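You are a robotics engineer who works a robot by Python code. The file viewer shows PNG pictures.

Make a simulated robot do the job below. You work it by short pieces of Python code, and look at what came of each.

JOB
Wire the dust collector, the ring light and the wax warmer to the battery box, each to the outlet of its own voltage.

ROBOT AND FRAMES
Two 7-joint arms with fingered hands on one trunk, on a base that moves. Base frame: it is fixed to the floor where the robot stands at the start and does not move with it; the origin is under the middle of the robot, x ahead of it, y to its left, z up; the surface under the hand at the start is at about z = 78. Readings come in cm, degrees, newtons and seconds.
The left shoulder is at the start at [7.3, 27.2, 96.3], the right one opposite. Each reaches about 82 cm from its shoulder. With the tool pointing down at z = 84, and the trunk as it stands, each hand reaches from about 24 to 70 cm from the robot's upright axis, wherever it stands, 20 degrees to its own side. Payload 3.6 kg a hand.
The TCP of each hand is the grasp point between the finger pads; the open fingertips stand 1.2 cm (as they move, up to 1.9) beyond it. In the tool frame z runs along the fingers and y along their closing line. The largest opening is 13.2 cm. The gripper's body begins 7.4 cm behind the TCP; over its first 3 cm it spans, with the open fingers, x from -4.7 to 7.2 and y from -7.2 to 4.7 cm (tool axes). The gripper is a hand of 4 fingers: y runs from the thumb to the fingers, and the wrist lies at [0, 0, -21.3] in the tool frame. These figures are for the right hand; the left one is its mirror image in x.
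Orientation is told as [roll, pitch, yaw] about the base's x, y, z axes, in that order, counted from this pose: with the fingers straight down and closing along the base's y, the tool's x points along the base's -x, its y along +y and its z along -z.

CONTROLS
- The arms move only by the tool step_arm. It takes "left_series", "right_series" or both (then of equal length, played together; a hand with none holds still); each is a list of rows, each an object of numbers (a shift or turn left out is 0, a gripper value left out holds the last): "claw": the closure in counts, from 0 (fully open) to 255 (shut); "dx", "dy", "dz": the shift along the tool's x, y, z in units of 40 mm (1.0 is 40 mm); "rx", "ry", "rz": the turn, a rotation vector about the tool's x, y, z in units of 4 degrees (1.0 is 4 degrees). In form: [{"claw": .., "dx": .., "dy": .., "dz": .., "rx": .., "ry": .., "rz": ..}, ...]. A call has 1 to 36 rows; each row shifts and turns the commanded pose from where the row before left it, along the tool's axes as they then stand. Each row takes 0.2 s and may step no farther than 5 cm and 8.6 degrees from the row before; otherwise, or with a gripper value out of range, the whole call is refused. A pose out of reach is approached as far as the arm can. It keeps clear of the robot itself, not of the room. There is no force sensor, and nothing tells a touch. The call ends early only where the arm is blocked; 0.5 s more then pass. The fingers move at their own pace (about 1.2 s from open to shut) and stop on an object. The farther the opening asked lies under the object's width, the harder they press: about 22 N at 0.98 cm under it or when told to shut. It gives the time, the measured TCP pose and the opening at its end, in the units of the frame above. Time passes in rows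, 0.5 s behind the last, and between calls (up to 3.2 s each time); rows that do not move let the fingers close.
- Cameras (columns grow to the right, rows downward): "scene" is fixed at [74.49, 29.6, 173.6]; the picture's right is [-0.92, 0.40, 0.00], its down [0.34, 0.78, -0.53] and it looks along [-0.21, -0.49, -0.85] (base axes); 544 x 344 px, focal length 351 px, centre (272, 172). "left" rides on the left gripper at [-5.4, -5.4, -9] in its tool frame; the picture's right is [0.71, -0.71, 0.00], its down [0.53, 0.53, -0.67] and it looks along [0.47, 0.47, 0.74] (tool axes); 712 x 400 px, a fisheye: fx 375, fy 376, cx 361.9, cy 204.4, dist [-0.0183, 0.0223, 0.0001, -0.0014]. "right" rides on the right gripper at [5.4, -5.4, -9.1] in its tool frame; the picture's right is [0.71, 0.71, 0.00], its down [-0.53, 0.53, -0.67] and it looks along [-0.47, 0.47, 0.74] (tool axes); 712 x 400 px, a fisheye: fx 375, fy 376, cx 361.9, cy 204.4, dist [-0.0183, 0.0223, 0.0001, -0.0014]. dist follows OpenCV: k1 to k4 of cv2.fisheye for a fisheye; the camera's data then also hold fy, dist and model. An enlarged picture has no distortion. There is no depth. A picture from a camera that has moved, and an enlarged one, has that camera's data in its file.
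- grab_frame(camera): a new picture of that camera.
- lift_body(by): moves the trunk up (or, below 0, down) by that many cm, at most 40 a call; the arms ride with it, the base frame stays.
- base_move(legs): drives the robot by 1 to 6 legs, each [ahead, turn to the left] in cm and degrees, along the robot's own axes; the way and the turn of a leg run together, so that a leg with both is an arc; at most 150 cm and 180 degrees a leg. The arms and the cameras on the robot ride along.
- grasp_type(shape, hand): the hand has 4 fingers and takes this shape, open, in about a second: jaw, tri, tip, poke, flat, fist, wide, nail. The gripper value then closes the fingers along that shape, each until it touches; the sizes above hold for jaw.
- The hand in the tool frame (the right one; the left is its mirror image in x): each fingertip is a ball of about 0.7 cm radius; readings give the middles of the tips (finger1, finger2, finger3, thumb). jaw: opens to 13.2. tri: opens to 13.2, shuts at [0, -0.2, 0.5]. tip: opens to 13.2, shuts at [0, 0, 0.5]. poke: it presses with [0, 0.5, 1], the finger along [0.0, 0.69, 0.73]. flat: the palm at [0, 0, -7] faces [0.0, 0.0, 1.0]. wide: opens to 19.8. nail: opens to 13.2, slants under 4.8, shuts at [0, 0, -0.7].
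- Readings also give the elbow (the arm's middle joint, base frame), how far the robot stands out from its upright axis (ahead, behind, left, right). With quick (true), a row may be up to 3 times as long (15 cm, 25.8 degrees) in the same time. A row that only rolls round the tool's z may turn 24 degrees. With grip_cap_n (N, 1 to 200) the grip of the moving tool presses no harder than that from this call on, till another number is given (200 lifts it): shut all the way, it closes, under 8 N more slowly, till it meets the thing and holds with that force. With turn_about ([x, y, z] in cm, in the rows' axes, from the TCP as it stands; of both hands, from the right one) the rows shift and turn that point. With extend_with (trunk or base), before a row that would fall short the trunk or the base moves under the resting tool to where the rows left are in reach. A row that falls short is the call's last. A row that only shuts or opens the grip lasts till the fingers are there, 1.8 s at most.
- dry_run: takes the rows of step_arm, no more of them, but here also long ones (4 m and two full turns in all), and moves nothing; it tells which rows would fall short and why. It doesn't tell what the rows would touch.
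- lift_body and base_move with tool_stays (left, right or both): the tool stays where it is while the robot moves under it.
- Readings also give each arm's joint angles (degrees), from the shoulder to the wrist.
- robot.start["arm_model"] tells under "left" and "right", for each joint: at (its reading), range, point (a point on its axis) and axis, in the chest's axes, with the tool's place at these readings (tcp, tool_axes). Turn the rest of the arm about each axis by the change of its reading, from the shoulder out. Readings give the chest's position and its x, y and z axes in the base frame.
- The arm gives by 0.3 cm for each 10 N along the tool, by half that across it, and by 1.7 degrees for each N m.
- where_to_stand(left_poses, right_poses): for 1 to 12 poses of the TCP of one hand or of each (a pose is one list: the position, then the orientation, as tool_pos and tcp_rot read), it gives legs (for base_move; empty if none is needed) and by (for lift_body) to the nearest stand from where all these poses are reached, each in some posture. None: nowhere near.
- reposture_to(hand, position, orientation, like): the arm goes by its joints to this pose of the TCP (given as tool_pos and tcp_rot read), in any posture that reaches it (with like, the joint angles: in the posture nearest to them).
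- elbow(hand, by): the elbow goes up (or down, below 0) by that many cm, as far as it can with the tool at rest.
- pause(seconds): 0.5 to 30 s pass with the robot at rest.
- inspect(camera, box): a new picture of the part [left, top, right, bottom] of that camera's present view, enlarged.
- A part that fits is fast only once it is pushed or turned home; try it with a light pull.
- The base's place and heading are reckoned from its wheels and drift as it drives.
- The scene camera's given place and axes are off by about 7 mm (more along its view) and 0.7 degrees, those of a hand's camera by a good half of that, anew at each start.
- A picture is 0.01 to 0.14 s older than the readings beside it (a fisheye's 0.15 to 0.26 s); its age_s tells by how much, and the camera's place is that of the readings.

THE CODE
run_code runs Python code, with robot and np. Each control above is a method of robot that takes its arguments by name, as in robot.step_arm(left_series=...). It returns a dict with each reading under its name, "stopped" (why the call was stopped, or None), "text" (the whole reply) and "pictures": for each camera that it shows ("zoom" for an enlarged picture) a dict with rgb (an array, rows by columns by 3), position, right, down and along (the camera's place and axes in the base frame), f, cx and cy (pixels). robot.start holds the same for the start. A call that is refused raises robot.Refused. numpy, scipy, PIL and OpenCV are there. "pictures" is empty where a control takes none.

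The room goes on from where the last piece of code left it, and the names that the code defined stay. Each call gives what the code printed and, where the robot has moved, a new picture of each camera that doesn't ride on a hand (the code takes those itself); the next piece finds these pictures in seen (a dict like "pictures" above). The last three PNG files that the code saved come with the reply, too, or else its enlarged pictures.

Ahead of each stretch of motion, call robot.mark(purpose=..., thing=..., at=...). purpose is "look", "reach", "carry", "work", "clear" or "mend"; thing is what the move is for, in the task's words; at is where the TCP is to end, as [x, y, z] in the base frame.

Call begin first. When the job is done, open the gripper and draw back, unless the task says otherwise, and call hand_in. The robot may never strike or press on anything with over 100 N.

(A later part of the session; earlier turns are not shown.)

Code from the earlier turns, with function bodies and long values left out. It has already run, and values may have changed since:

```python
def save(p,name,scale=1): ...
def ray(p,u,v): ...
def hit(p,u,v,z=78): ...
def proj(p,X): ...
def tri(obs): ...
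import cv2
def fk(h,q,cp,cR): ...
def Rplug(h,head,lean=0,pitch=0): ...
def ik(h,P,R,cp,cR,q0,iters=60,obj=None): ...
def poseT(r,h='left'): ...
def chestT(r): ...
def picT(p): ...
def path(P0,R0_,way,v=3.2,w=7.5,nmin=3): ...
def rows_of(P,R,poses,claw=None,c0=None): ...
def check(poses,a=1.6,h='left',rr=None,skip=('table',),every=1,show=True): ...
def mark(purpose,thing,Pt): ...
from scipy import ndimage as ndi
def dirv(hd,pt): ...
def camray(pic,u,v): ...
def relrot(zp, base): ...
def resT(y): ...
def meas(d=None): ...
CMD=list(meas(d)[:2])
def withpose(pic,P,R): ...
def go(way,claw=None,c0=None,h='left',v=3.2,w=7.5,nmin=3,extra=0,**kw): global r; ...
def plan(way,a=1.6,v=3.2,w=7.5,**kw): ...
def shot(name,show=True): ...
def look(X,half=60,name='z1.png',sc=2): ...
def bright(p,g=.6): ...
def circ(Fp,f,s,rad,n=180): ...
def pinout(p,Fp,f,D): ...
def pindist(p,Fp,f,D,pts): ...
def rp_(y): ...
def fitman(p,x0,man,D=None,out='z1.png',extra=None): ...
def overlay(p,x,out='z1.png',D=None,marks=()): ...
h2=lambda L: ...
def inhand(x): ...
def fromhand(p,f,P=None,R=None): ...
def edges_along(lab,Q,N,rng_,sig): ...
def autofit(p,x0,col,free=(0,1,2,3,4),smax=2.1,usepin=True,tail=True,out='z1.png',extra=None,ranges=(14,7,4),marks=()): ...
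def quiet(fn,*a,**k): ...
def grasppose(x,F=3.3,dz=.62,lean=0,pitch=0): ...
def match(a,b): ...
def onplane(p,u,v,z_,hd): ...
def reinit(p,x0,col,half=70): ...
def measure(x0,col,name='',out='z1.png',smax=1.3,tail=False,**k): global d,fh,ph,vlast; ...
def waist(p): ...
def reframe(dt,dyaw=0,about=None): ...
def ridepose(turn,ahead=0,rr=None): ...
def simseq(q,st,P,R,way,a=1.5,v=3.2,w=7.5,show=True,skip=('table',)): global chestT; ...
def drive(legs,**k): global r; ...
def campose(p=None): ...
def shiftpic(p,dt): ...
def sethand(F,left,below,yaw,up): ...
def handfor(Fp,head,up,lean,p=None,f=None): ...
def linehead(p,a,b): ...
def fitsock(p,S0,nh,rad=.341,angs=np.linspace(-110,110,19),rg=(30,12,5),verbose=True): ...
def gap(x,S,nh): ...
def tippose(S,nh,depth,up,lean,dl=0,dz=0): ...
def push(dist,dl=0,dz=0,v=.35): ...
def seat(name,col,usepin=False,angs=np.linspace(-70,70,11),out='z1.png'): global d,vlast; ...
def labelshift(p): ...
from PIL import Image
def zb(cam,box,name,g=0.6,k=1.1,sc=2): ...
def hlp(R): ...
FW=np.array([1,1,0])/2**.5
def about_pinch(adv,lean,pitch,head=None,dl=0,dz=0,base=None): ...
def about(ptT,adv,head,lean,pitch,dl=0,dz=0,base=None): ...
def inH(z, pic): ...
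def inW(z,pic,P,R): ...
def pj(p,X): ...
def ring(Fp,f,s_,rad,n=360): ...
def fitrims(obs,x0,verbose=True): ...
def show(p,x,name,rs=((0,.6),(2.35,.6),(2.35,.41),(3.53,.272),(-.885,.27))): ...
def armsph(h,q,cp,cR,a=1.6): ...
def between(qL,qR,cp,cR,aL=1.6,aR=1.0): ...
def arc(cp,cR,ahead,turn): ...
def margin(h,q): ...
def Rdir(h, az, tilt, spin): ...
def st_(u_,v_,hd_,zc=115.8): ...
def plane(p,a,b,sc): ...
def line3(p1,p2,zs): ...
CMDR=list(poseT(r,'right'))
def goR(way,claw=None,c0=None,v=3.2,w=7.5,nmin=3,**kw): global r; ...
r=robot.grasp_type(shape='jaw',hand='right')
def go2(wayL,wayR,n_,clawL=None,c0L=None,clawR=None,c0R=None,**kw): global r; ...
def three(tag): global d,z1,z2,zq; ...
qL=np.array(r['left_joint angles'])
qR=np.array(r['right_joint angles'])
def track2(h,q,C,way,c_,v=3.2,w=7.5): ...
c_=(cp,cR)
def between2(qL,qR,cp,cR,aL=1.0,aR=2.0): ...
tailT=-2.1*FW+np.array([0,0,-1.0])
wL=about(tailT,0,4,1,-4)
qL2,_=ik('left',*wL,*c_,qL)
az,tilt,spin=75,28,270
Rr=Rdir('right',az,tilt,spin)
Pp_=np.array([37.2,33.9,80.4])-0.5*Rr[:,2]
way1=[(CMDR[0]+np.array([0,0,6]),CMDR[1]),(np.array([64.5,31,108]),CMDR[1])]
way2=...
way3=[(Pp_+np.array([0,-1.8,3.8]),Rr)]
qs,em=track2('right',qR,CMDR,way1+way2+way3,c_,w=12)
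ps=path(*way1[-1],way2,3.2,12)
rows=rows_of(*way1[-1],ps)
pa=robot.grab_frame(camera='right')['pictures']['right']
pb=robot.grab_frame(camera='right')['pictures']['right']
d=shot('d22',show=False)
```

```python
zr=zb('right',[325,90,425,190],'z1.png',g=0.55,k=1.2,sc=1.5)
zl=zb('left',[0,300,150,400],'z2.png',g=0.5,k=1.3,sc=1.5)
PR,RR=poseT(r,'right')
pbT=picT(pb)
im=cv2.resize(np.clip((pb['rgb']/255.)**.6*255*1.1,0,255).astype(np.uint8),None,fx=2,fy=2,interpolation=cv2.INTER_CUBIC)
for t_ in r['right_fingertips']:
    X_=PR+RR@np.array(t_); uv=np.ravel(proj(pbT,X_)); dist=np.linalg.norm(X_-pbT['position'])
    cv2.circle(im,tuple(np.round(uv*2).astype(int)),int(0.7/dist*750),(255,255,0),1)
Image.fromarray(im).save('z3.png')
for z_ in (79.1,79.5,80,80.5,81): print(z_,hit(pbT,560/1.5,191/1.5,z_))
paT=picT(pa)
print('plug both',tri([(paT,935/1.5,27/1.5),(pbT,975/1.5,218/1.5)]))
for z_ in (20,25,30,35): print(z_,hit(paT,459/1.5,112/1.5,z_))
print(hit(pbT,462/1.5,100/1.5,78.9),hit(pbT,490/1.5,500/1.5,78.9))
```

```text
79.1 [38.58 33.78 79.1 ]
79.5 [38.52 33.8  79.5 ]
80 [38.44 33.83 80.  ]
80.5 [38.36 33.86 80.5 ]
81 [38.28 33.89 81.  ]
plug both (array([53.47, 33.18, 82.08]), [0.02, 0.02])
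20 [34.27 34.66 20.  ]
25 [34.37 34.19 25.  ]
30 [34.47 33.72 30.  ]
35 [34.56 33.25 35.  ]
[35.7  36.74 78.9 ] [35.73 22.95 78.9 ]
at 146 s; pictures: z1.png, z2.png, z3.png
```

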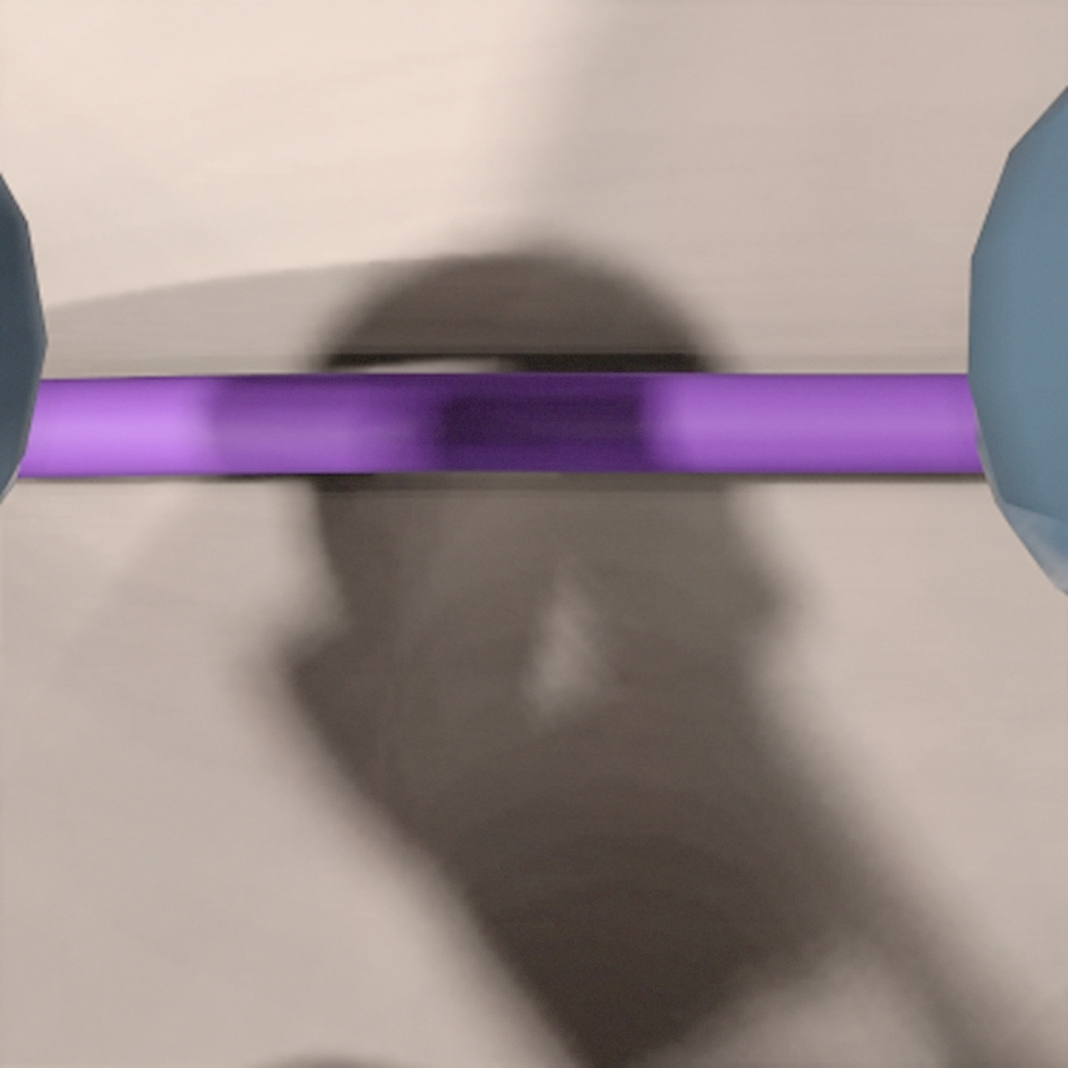

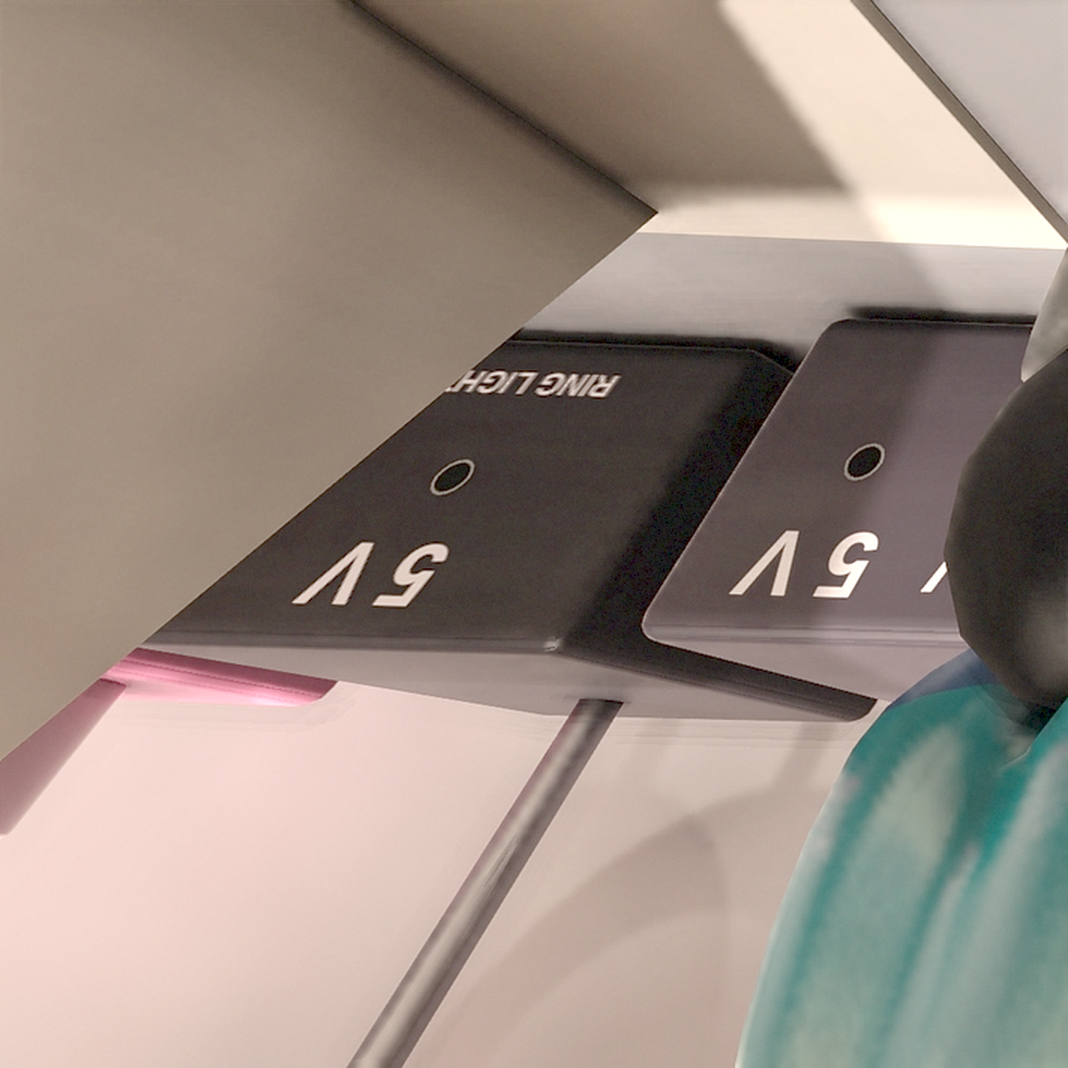

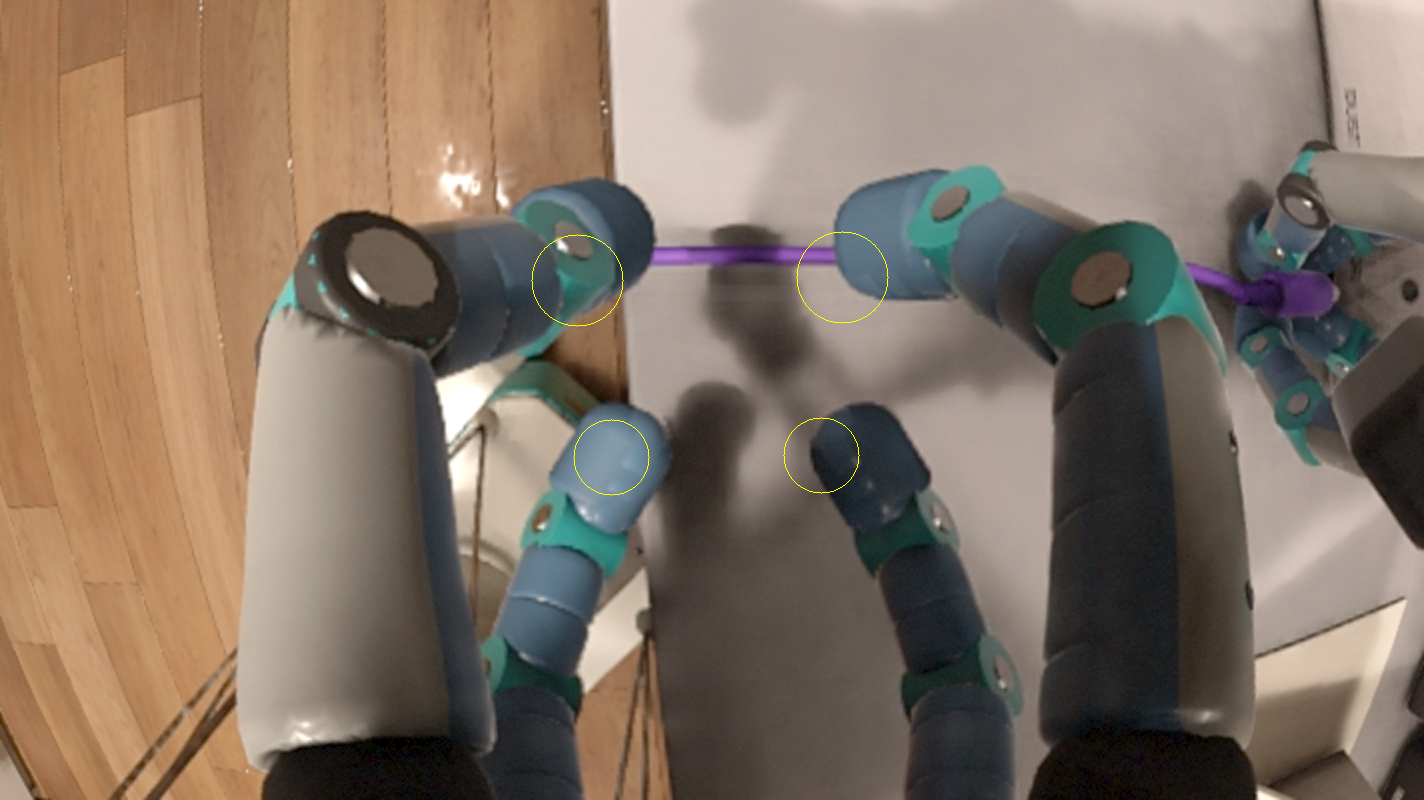

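```python
def fixR(p,ref):
    o=picT(p); rf=picT(ref)
    o['position']=o['position']-0.47*np.array(rf['right'])+0.47*np.array(rf['down']); return o
def cordw(z,cols):
    im=z['rgb'].astype(float); m=(im[:,:,2]-im[:,:,1])/(im.sum(2)+20)
    out=[]
    for c0_ in cols:
        col=m[:,c0_-8:c0_+8].mean(1); k=np.argmax(ndi.uniform_filter1d(col,30)); top=np.median(col[k-15:k+15]); bg=np.median(col)
        fr=np.clip((col-bg)/(top-bg),0,1); sl=slice(max(k-60,0),k+60); ii=np.where(fr[sl]>0.5)[0]+sl.start
        out.append((c0_,(ii[0]+ii[-1])/2,ii[-1]-ii[0]+1))
    return out
zrT=fixR(zr,pb); print(zr['f'],zrT['position'])
for c0_,yc,w_ in cordw(zr,[40,100,480,560,620]):
    D_=0.38*zr['f']/w_; rr_=ray(zrT,c0_,yc); X_=zrT['position']+rr_*D_/(rr_@np.array(zrT['along']))
    print(c0_,yc,w_,X_)
```

```text
2549.8 [35.41 34.26 96.35]
40 285.5 66 [35.99 33.5  81.34]
100 283.5 66 [36.33 33.5  81.38]
480 282.0 67 [38.46 33.44 81.87]
560 282.5 66 [38.96 33.41 81.71]
620 282.5 66 [39.3  33.4  81.75]
at 146 s; pictures: none, as the robot has not moved
```

```python
Pp_=np.array([37.4,33.45,80.45])-0.5*Rr[:,2]
mark('mend','purple cord (hold it so that it cannot slide off)',Pp_)
goR([(Pp_+np.array([0,-0.4,1.6]),Rr),(Pp_,Rr)],claw=200,c0=175,v=1.2)
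goR([(Pp_,Rr)],claw=255,c0=235,nmin=3,grip_cap_n=15)
print(r['right_fingertips'])
pb=robot.grab_frame(camera='right')['pictures']['right']; save(pb,'z2.png',1.5)
zr=zb('right',[325,130,425,230],'z1.png',g=0.55,k=1.2,sc=1.5)
```

```text
R t 147.6 None P [37.31 33.39 80.96] -cmd [-0.02  0.17  0.07] q [102.4, 1.2, -114.5, 83.9, -117.2, 42.0, 34.1] w 2.97
R t 150.3 None P [37.31 33.23 80.94] -cmd [-0.03  0.01  0.05] q [102.3, 1.3, -114.6, 84.0, -117.4, 42.0, 34.3] w 0.0
[[0.62, -0.07, 0.9], [-0.03, 0.52, 1.06], [-0.47, -0.04, 0.88], [-0.07, -0.44, 0.67]]
at 152 s; pictures: scene, z2.png, z1.png
```

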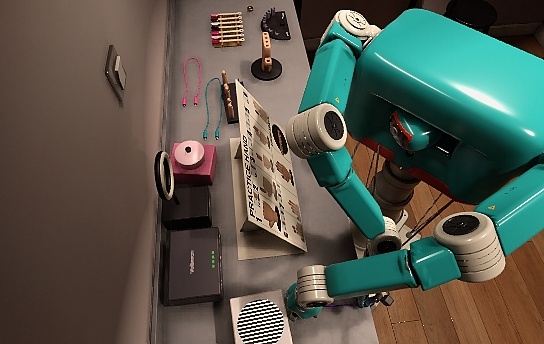

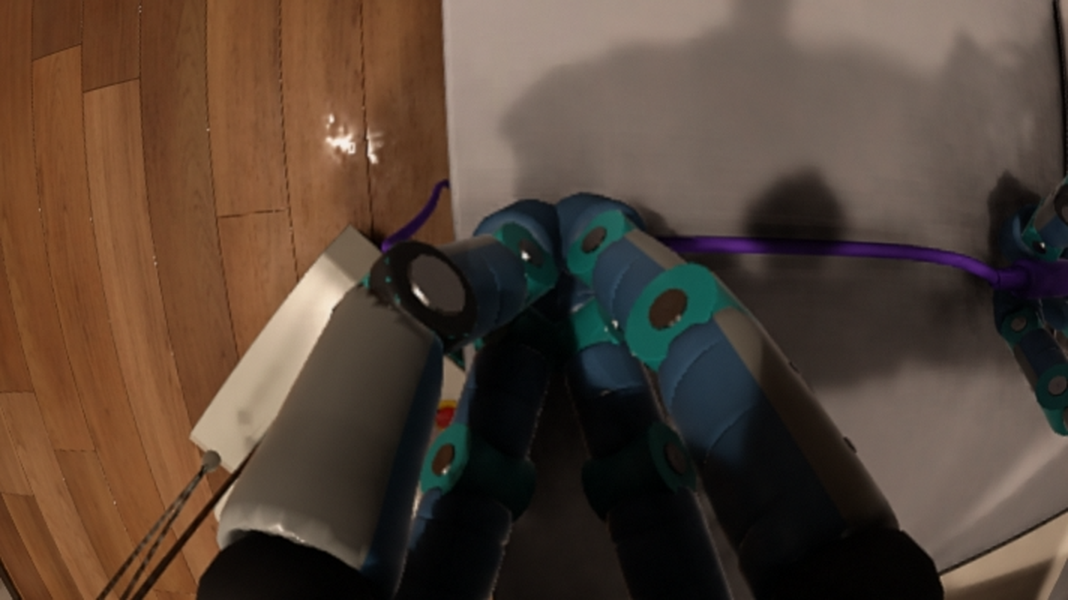

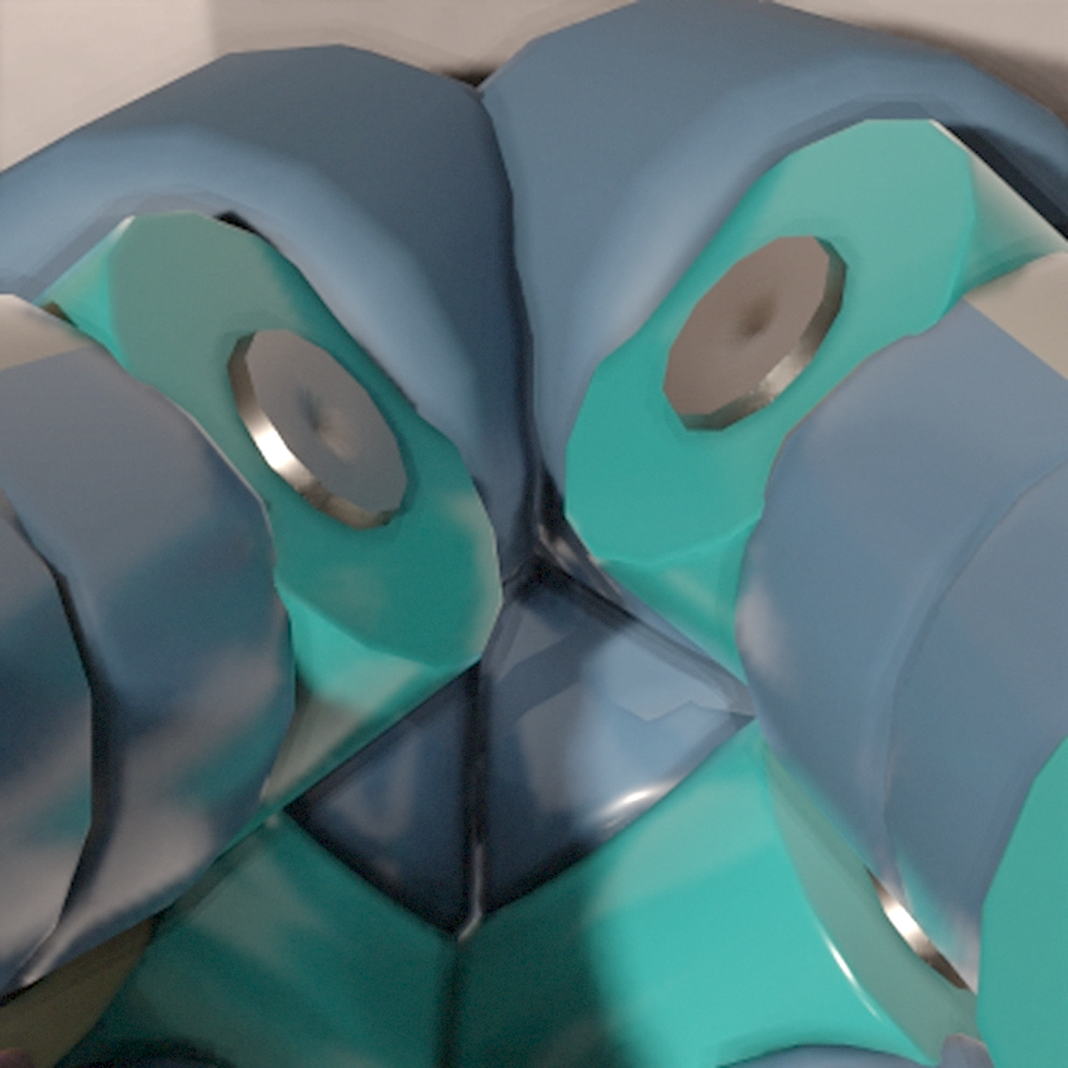

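```python
goR([(CMDR[0]+np.array([0.5,-1.8,0.6]),Rr)],v=0.7)
pb=robot.grab_frame(camera='right')['pictures']['right']; save(pb,'z2.png',1.5)
zc_=zb('scene',[290,280,400,344],'z1.png',g=0.8,k=1.0,sc=2.5)
```

```text
R t 155.7 None P [37.82 31.55 81.51] -cmd [-0.02  0.13  0.02] q [103.1, 4.3, -114.4, 89.9, -120.8, 43.3, 38.1] w 0.0
at 158 s; pictures: scene, z2.png, z1.png
```

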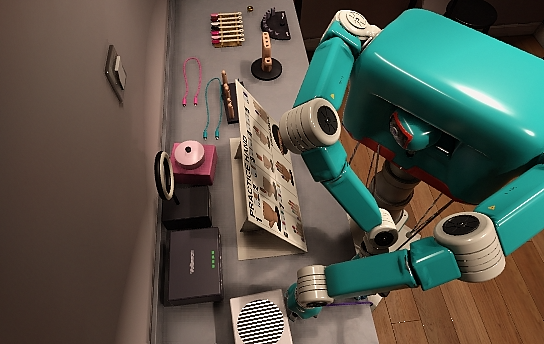

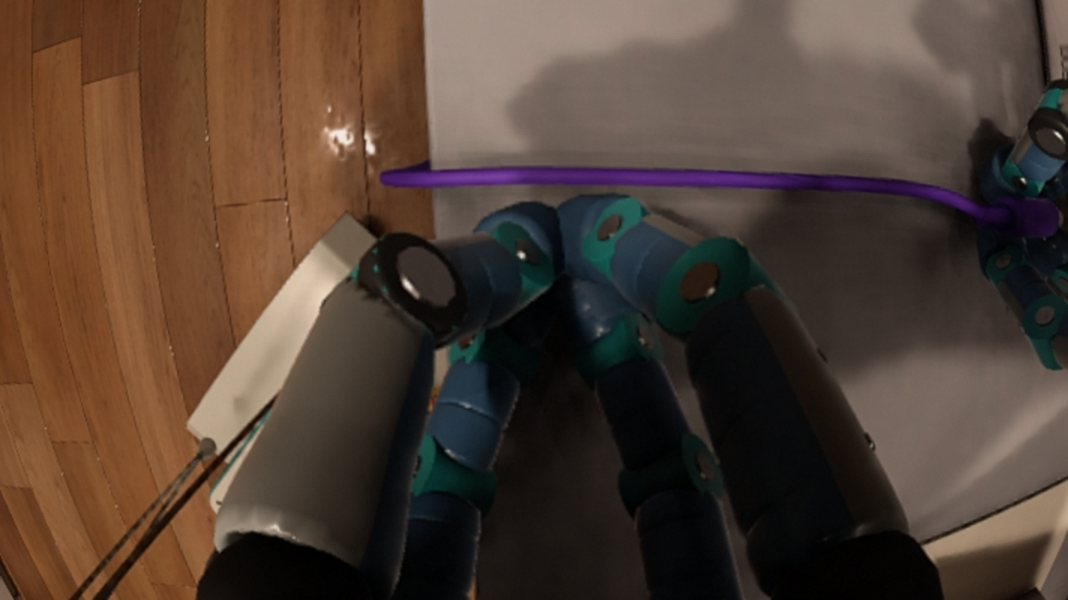

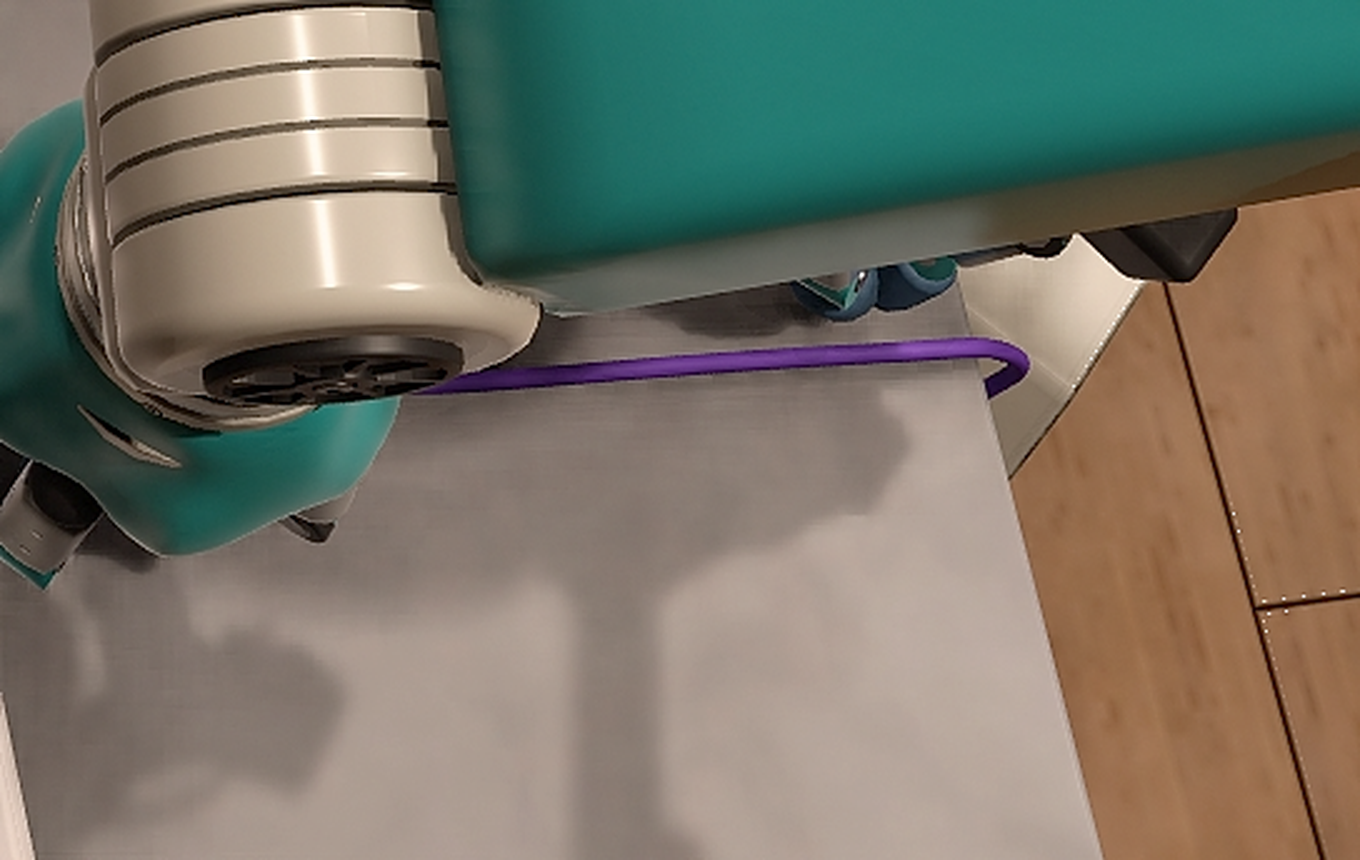

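```python
zr2=zb('right',[325,70,425,170],'z1.png',g=0.55,k=1.2,sc=1.5)
zrT2=fixR(zr2,pb); print(zr2['f'],zrT2['position'])
for dia in (0.40,0.44,0.48):
  print(dia)
  for c0_,yc,w_ in cordw(zr2,[20,100,200,300,400,500,600,690]):
    D_=dia*zr2['f']/w_; rr_=ray(zrT2,c0_,yc); X_=zrT2['position']+rr_*D_/(rr_@np.array(zrT2['along']))
    print('  ',c0_,yc,w_,X_)
  for c0_,yc,w_ in [(100,283.5,66),(560,282.5,66)]:
    D_=dia*2549.8/w_; rr_=ray(zrT,c0_,yc); print('   hover',zrT['position']+rr_*D_/(rr_@np.array(zrT['along'])))
```

```text
2482.4 [36.05 33.74 93.16]
0.4
   20 352.5 76 [36.43 33.44 79.68]
   100 351.5 76 [36.85 33.43 79.73]
   200 351.5 76 [37.37 33.41 79.8 ]
   300 351.5 76 [37.89 33.4  79.86]
   400 352.5 76 [38.41 33.37 79.93]
   500 352.5 76 [38.93 33.36 79.99]
   600 352.5 76 [39.46 33.34 80.06]
   690 352.5 76 [39.93 33.32 80.12]
   hover [36.38 33.46 80.59]
   hover [39.15 33.36 80.94]
0.44
   20 352.5 76 [36.47 33.41 78.33]
   100 351.5 76 [36.93 33.4  78.39]
   200 351.5 76 [37.5  33.38 78.46]
   300 351.5 76 [38.07 33.36 78.53]
   400 352.5 76 [38.65 33.34 78.61]
   500 352.5 76 [39.22 33.32 78.68]
   600 352.5 76 [39.8  33.3  78.75]
   690 352.5 76 [40.31 33.28 78.81]
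   hover [36.48 33.38 79.01]
   hover [39.52 33.27 79.4 ]
0.48
   20 352.5 76 [36.5  33.38 76.99]
   100 351.5 76 [37.01 33.37 77.05]
   200 351.5 76 [37.63 33.35 77.13]
   300 351.5 76 [38.26 33.33 77.2 ]
   400 352.5 76 [38.88 33.3  77.28]
   500 352.5 76 [39.51 33.28 77.36]
   600 352.5 76 [40.14 33.26 77.44]
   690 352.5 76 [40.7  33.24 77.51]
   hover [36.58 33.3  77.44]
   hover [39.89 33.18 77.86]
at 160 s; pictures: z1.png
```

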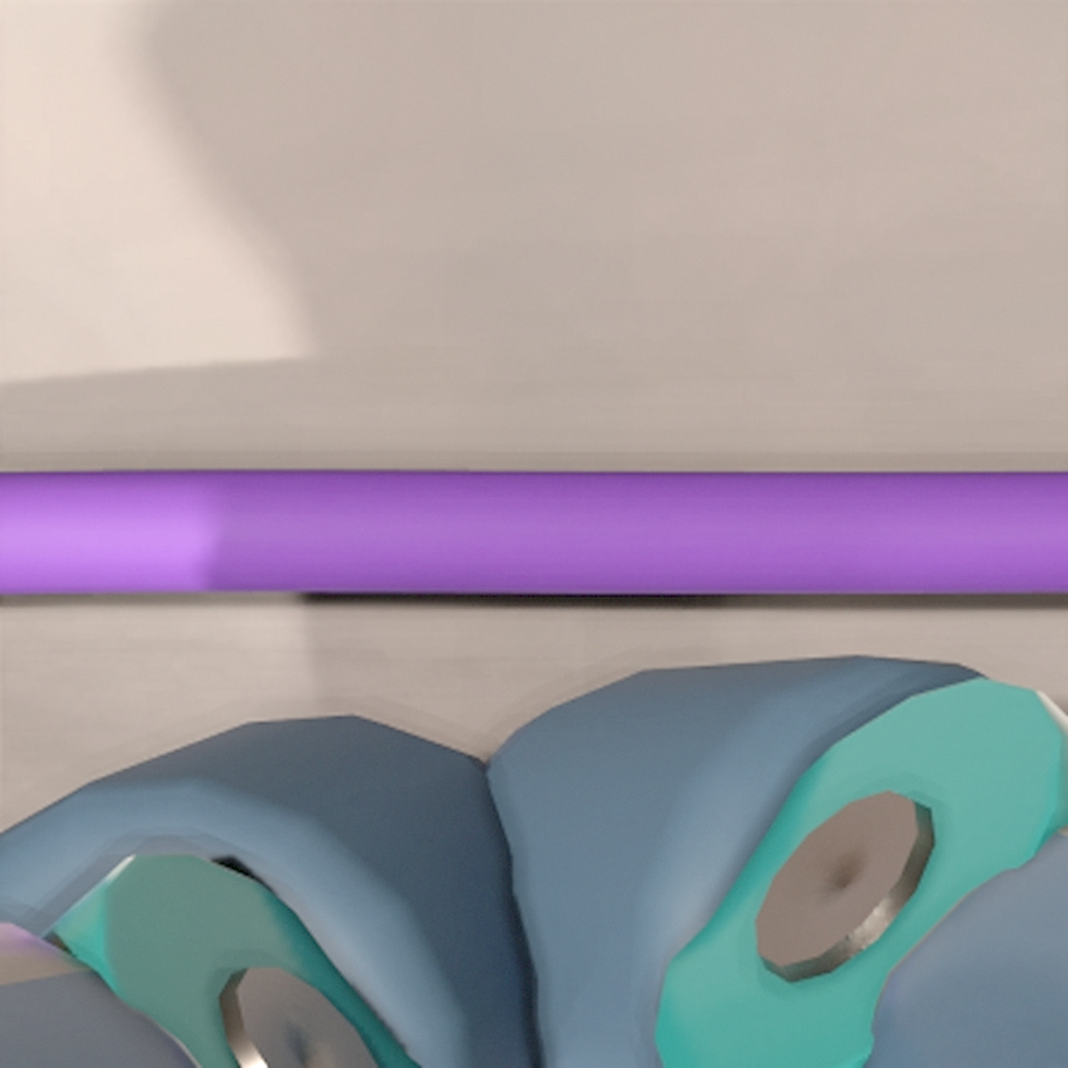

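```python
cp,cR=chestT(r); c_=(cp,cR); qL=np.array(r['left_joint angles']); qR=np.array(r['right_joint angles'])
for az,tilt in [(60,22),(65,20),(70,18),(50,24)]:
    R2=Rdir('right',az,tilt,270); P2_=np.array([38.2,33.4,79.9])-0.5*R2[:,2]
    q2,e=ik('right',P2_,R2,*c_,qR)
    out=[between2(qL,q2,*c_,aR=0.8)]
    for P_,R_ in [(np.array([52.5,33,80.1]),Rplug('left',4,0,-1)),(np.array([52.5,33,85]),Rplug('left',4,0,-1))]:
        q3,e3=ik('left',P_,R_,*c_,qL); out.append(between2(q3,q2,*c_,aL=2,aR=0.8))
    print(az,tilt,q2.round(),out)
```

```text
60 22 [ 103.   -3. -116.   75. -100.   45.   19.] [(2.5, 'cam', 'palm'), (2.0, 'cam', 'palm'), (4.0, 'cam', 'palm')]
65 20 [ 103.   -2. -115.   75.  -97.   44.   15.] [(2.1, 'cam', 'palm'), (1.6, 'cam', 'palm'), (3.4, 'cam', 'palm')]
70 18 [ 102.   -1. -115.   74.  -93.   43.   11.] [(1.7, 'cam', 'palm'), (1.2, 'cam', 'palm'), (2.9, 'cam', 'palm')]
50 24 [ 104.   -6. -117.   74. -100.   49.   20.] [(3.3, 'cam', 'palm'), (2.8, 'cam', 'palm'), (4.7, 'cam', 'palm')]
at 160 s; pictures: none, as the robot has not moved
```

```python
Rr=Rdir('right',55,22,270)
def tipsAt(z_): return np.array([38.2,33.35,z_])-0.5*Rr[:,2]
mark('mend','purple cord (hold it so that it cannot slide off)',tipsAt(79.9))
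goR([(tipsAt(82.0),Rr)],claw=200,c0=215,v=1.0,nmin=3)
goR([(tipsAt(80.3),Rr)],claw=212,c0=200,v=0.8,nmin=3)
goR([(tipsAt(80.0),Rr)],claw=232,c0=218,nmin=2)
pb0=robot.grab_frame(camera='right')['pictures']['right']
zr=zb('right',[325,130,425,230],'z1.png',g=0.55,k=1.2,sc=1.5)
```

```text
R t 161.9 None P [37.96 33.23 82.56] -cmd [-0.13  0.04  0.1 ] q [100.0, 0.1, -106.4, 76.9, -104.6, 56.0, 16.1] w 2.79
R t 163.5 None P [38.22 33.3  80.77] -cmd [0.13 0.11 0.01] q [98.1, -1.2, -107.8, 75.1, -105.9, 54.9, 16.4] w 2.3
R t 165.9 None P [38.1  33.17 80.46] -cmd [ 0.01 -0.02 -0.  ] q [97.7, -1.4, -108.0, 74.8, -106.2, 54.7, 16.4] w 1.24
at 166 s; pictures: scene, z1.png
```

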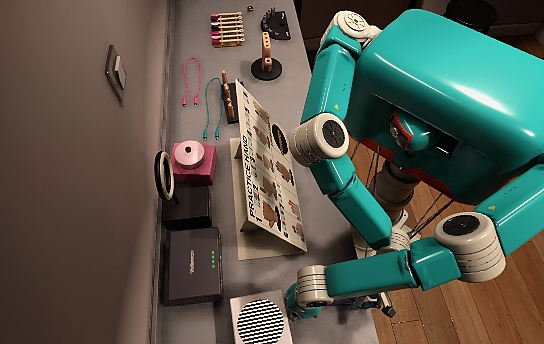

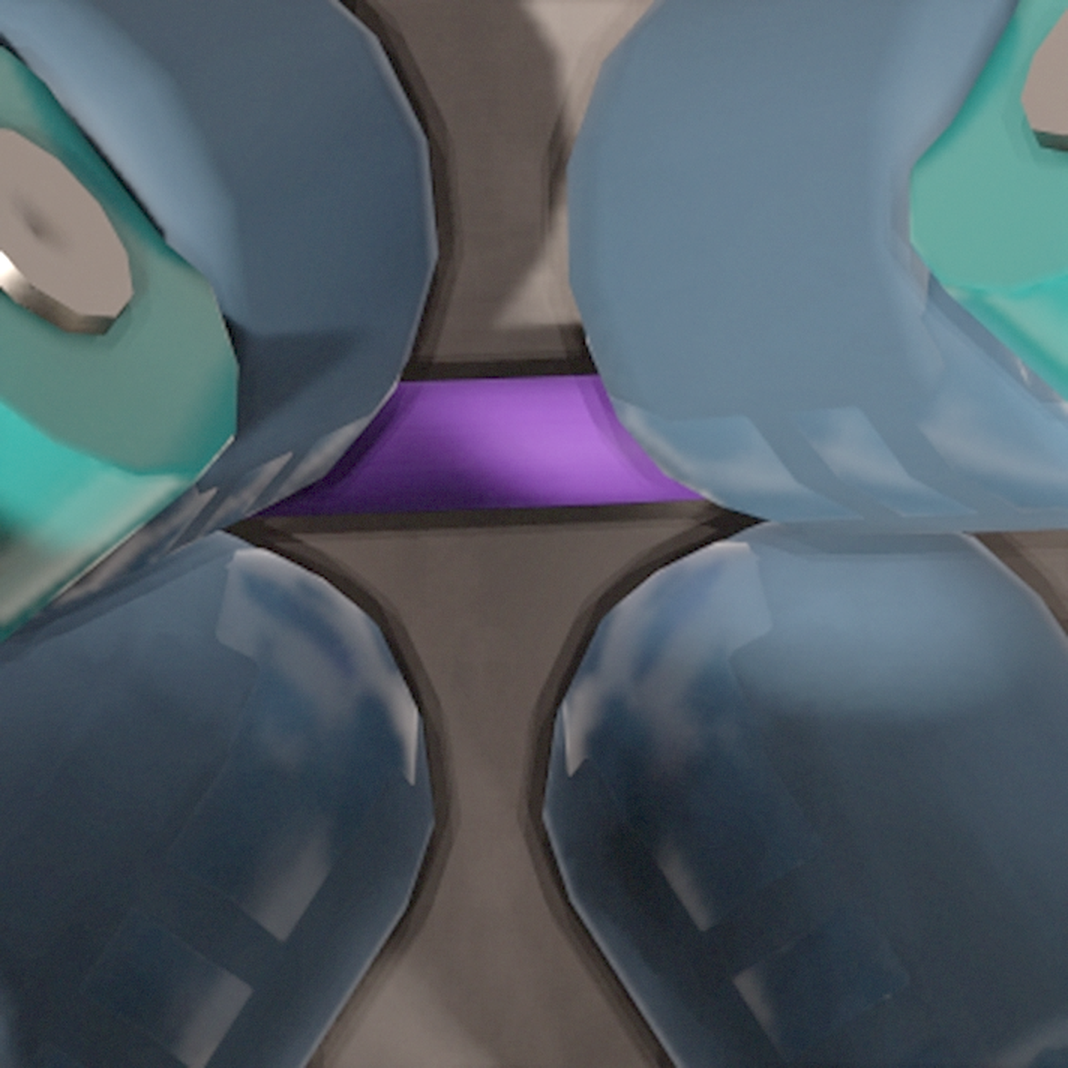

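```python
goR([(CMDR[0]+np.array([0,0.18,-0.35]),Rr)],claw=232,c0=232,nmin=2)
goR([(CMDR[0],Rr)],claw=255,c0=245,nmin=3,grip_cap_n=15)
print(r['right_fingertips'])
pb=robot.grab_frame(camera='right')['pictures']['right']; save(pb,'z2.png',1.5)
zr=zb('right',[325,130,425,230],'z1.png',g=0.55,k=1.2,sc=1.5)
zc_=zb('scene',[290,280,400,344],'z3.png',g=0.8,k=1.0,sc=2.5)
```

```text
R t 167.0 None P [38.06 33.49 80.23] -cmd [-0.04  0.12  0.12] q [96.2, -1.7, -106.9, 73.6, -107.2, 55.7, 15.5] w 1.24
R t 168.1 None P [38.01 33.49 80.46] -cmd [-0.09  0.11  0.35] q [96.5, -1.6, -106.7, 73.9, -107.1, 56.0, 15.6] w 0.0
[[0.67, 0.02, 1.01], [-0.02, 0.41, 0.86], [-0.67, 0.07, 0.59], [0.0, -0.99, 0.66]]
at 169 s; pictures: scene, z2.png, z1.png, z3.png
```

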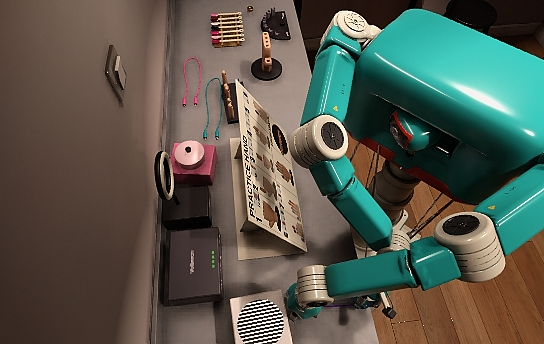

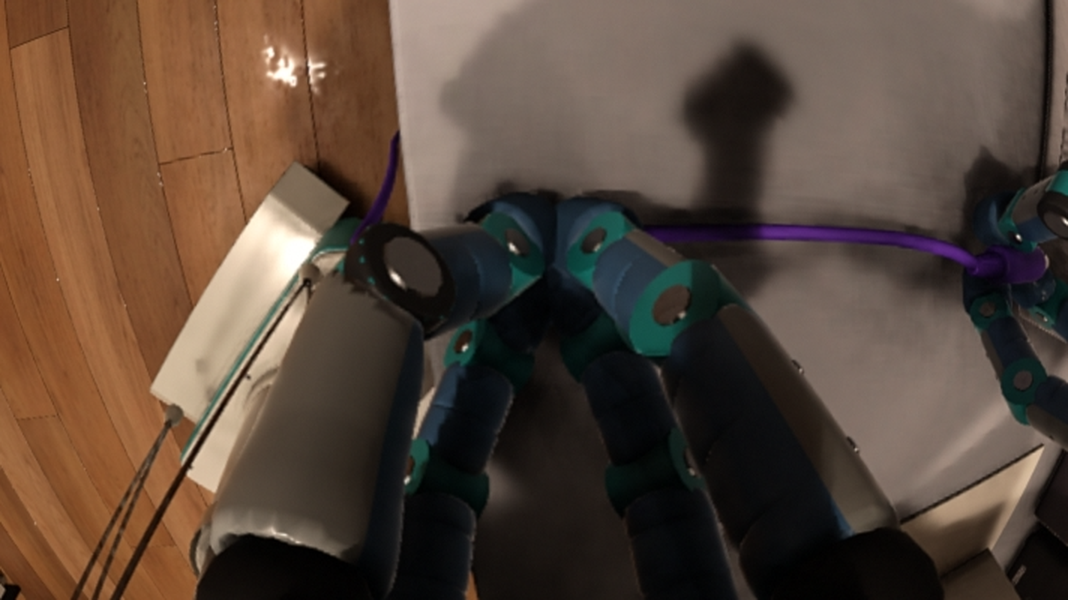

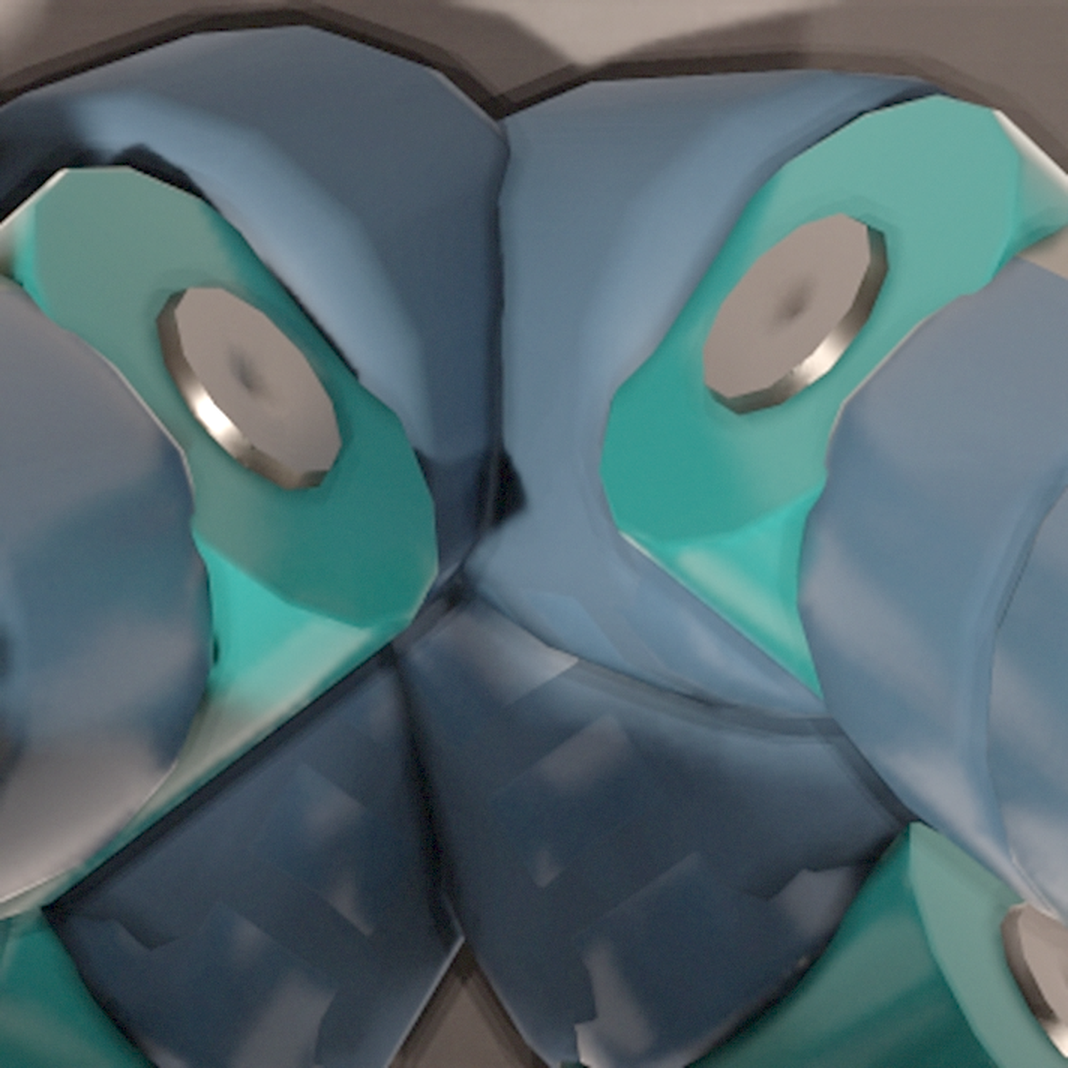

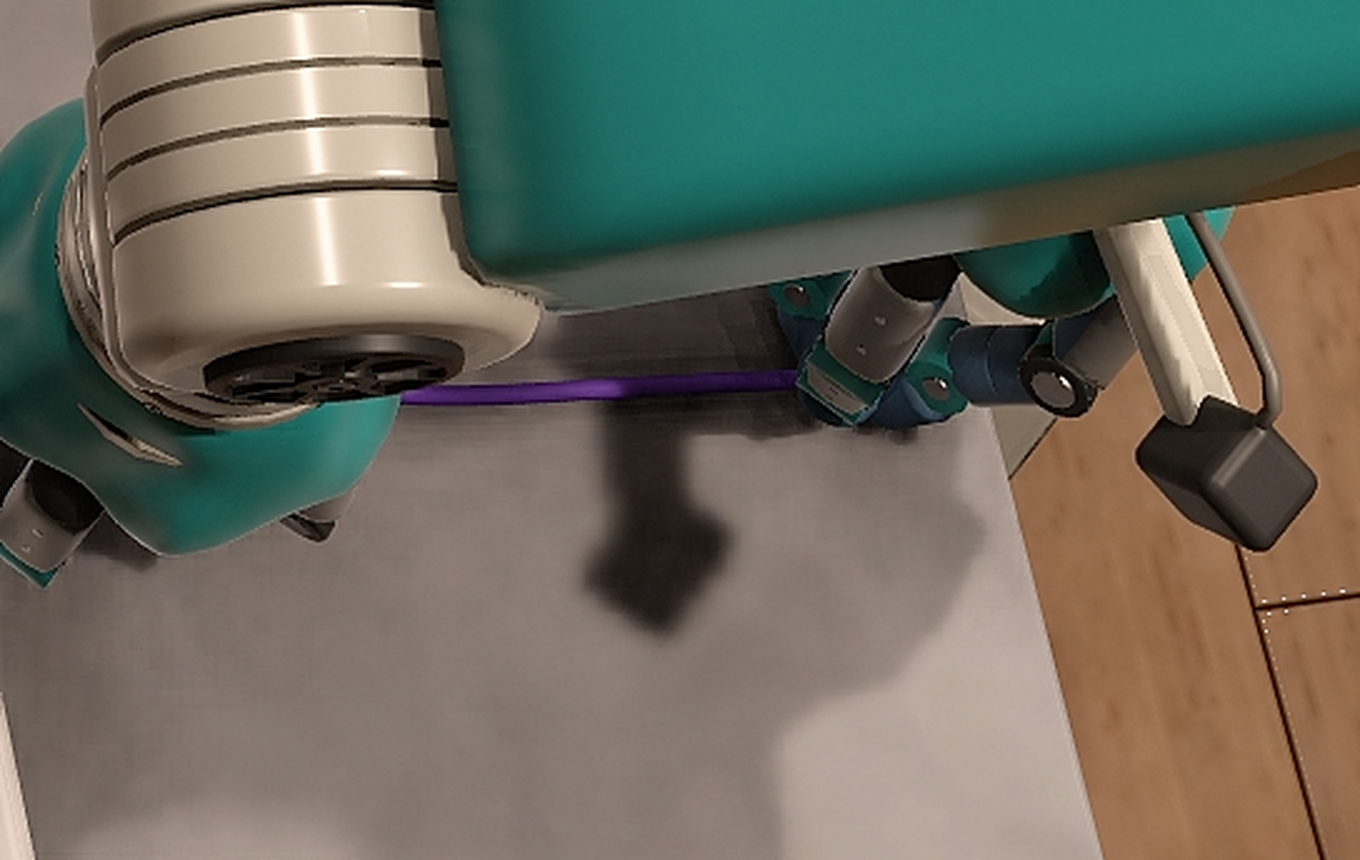

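```python
PL0=CMD[0].copy()
mark('mend','dust collector plug (set it down to grip anew)',PL0+np.array([-0.7,0,-0.6]))
goR([(CMDR[0]+np.array([0,0,-0.25]),Rr)],nmin=2)
go([(PL0+np.array([-0.7,0,-0.6]),Rplug('left',4,0,-1))],v=0.35,nmin=3)
pb=robot.grab_frame(camera='right')['pictures']['right']; save(pb,'z2.png',1.5)
zc_=zb('scene',[290,280,400,344],'z3.png',g=0.8,k=1.0,sc=2.5)
d=shot('d23',show=False); save(d['v'],'l.png',1.5)
```

```text
R t 169.4 None P [38.   33.57 80.29] -cmd [-0.09  0.2   0.43] q [96.2, -1.8, -106.9, 73.4, -107.3, 55.7, 15.4] w 0.0
t 170.7 stopped None P [52.8  32.96 80.32] head 4.1 nose-up 1.1 up [-0.02 -0.    1.  ] w 1.07 q [95.0, 2.8, -121.4, 42.2, -50.7, 57.4, 141.5] elbow [ 26.7  31.7 115.2]
  cmd [52.98 32.83 80.37] read-cmd [[-0.17, 0.13, -0.05], [-0.28, 0.11, 0.04]] rot [ 0.12 -0.17  0.07]
  cam-cmd [-0.09  0.01 -0.03]
at 171 s; pictures: scene, z2.png, z3.png, l.png
```

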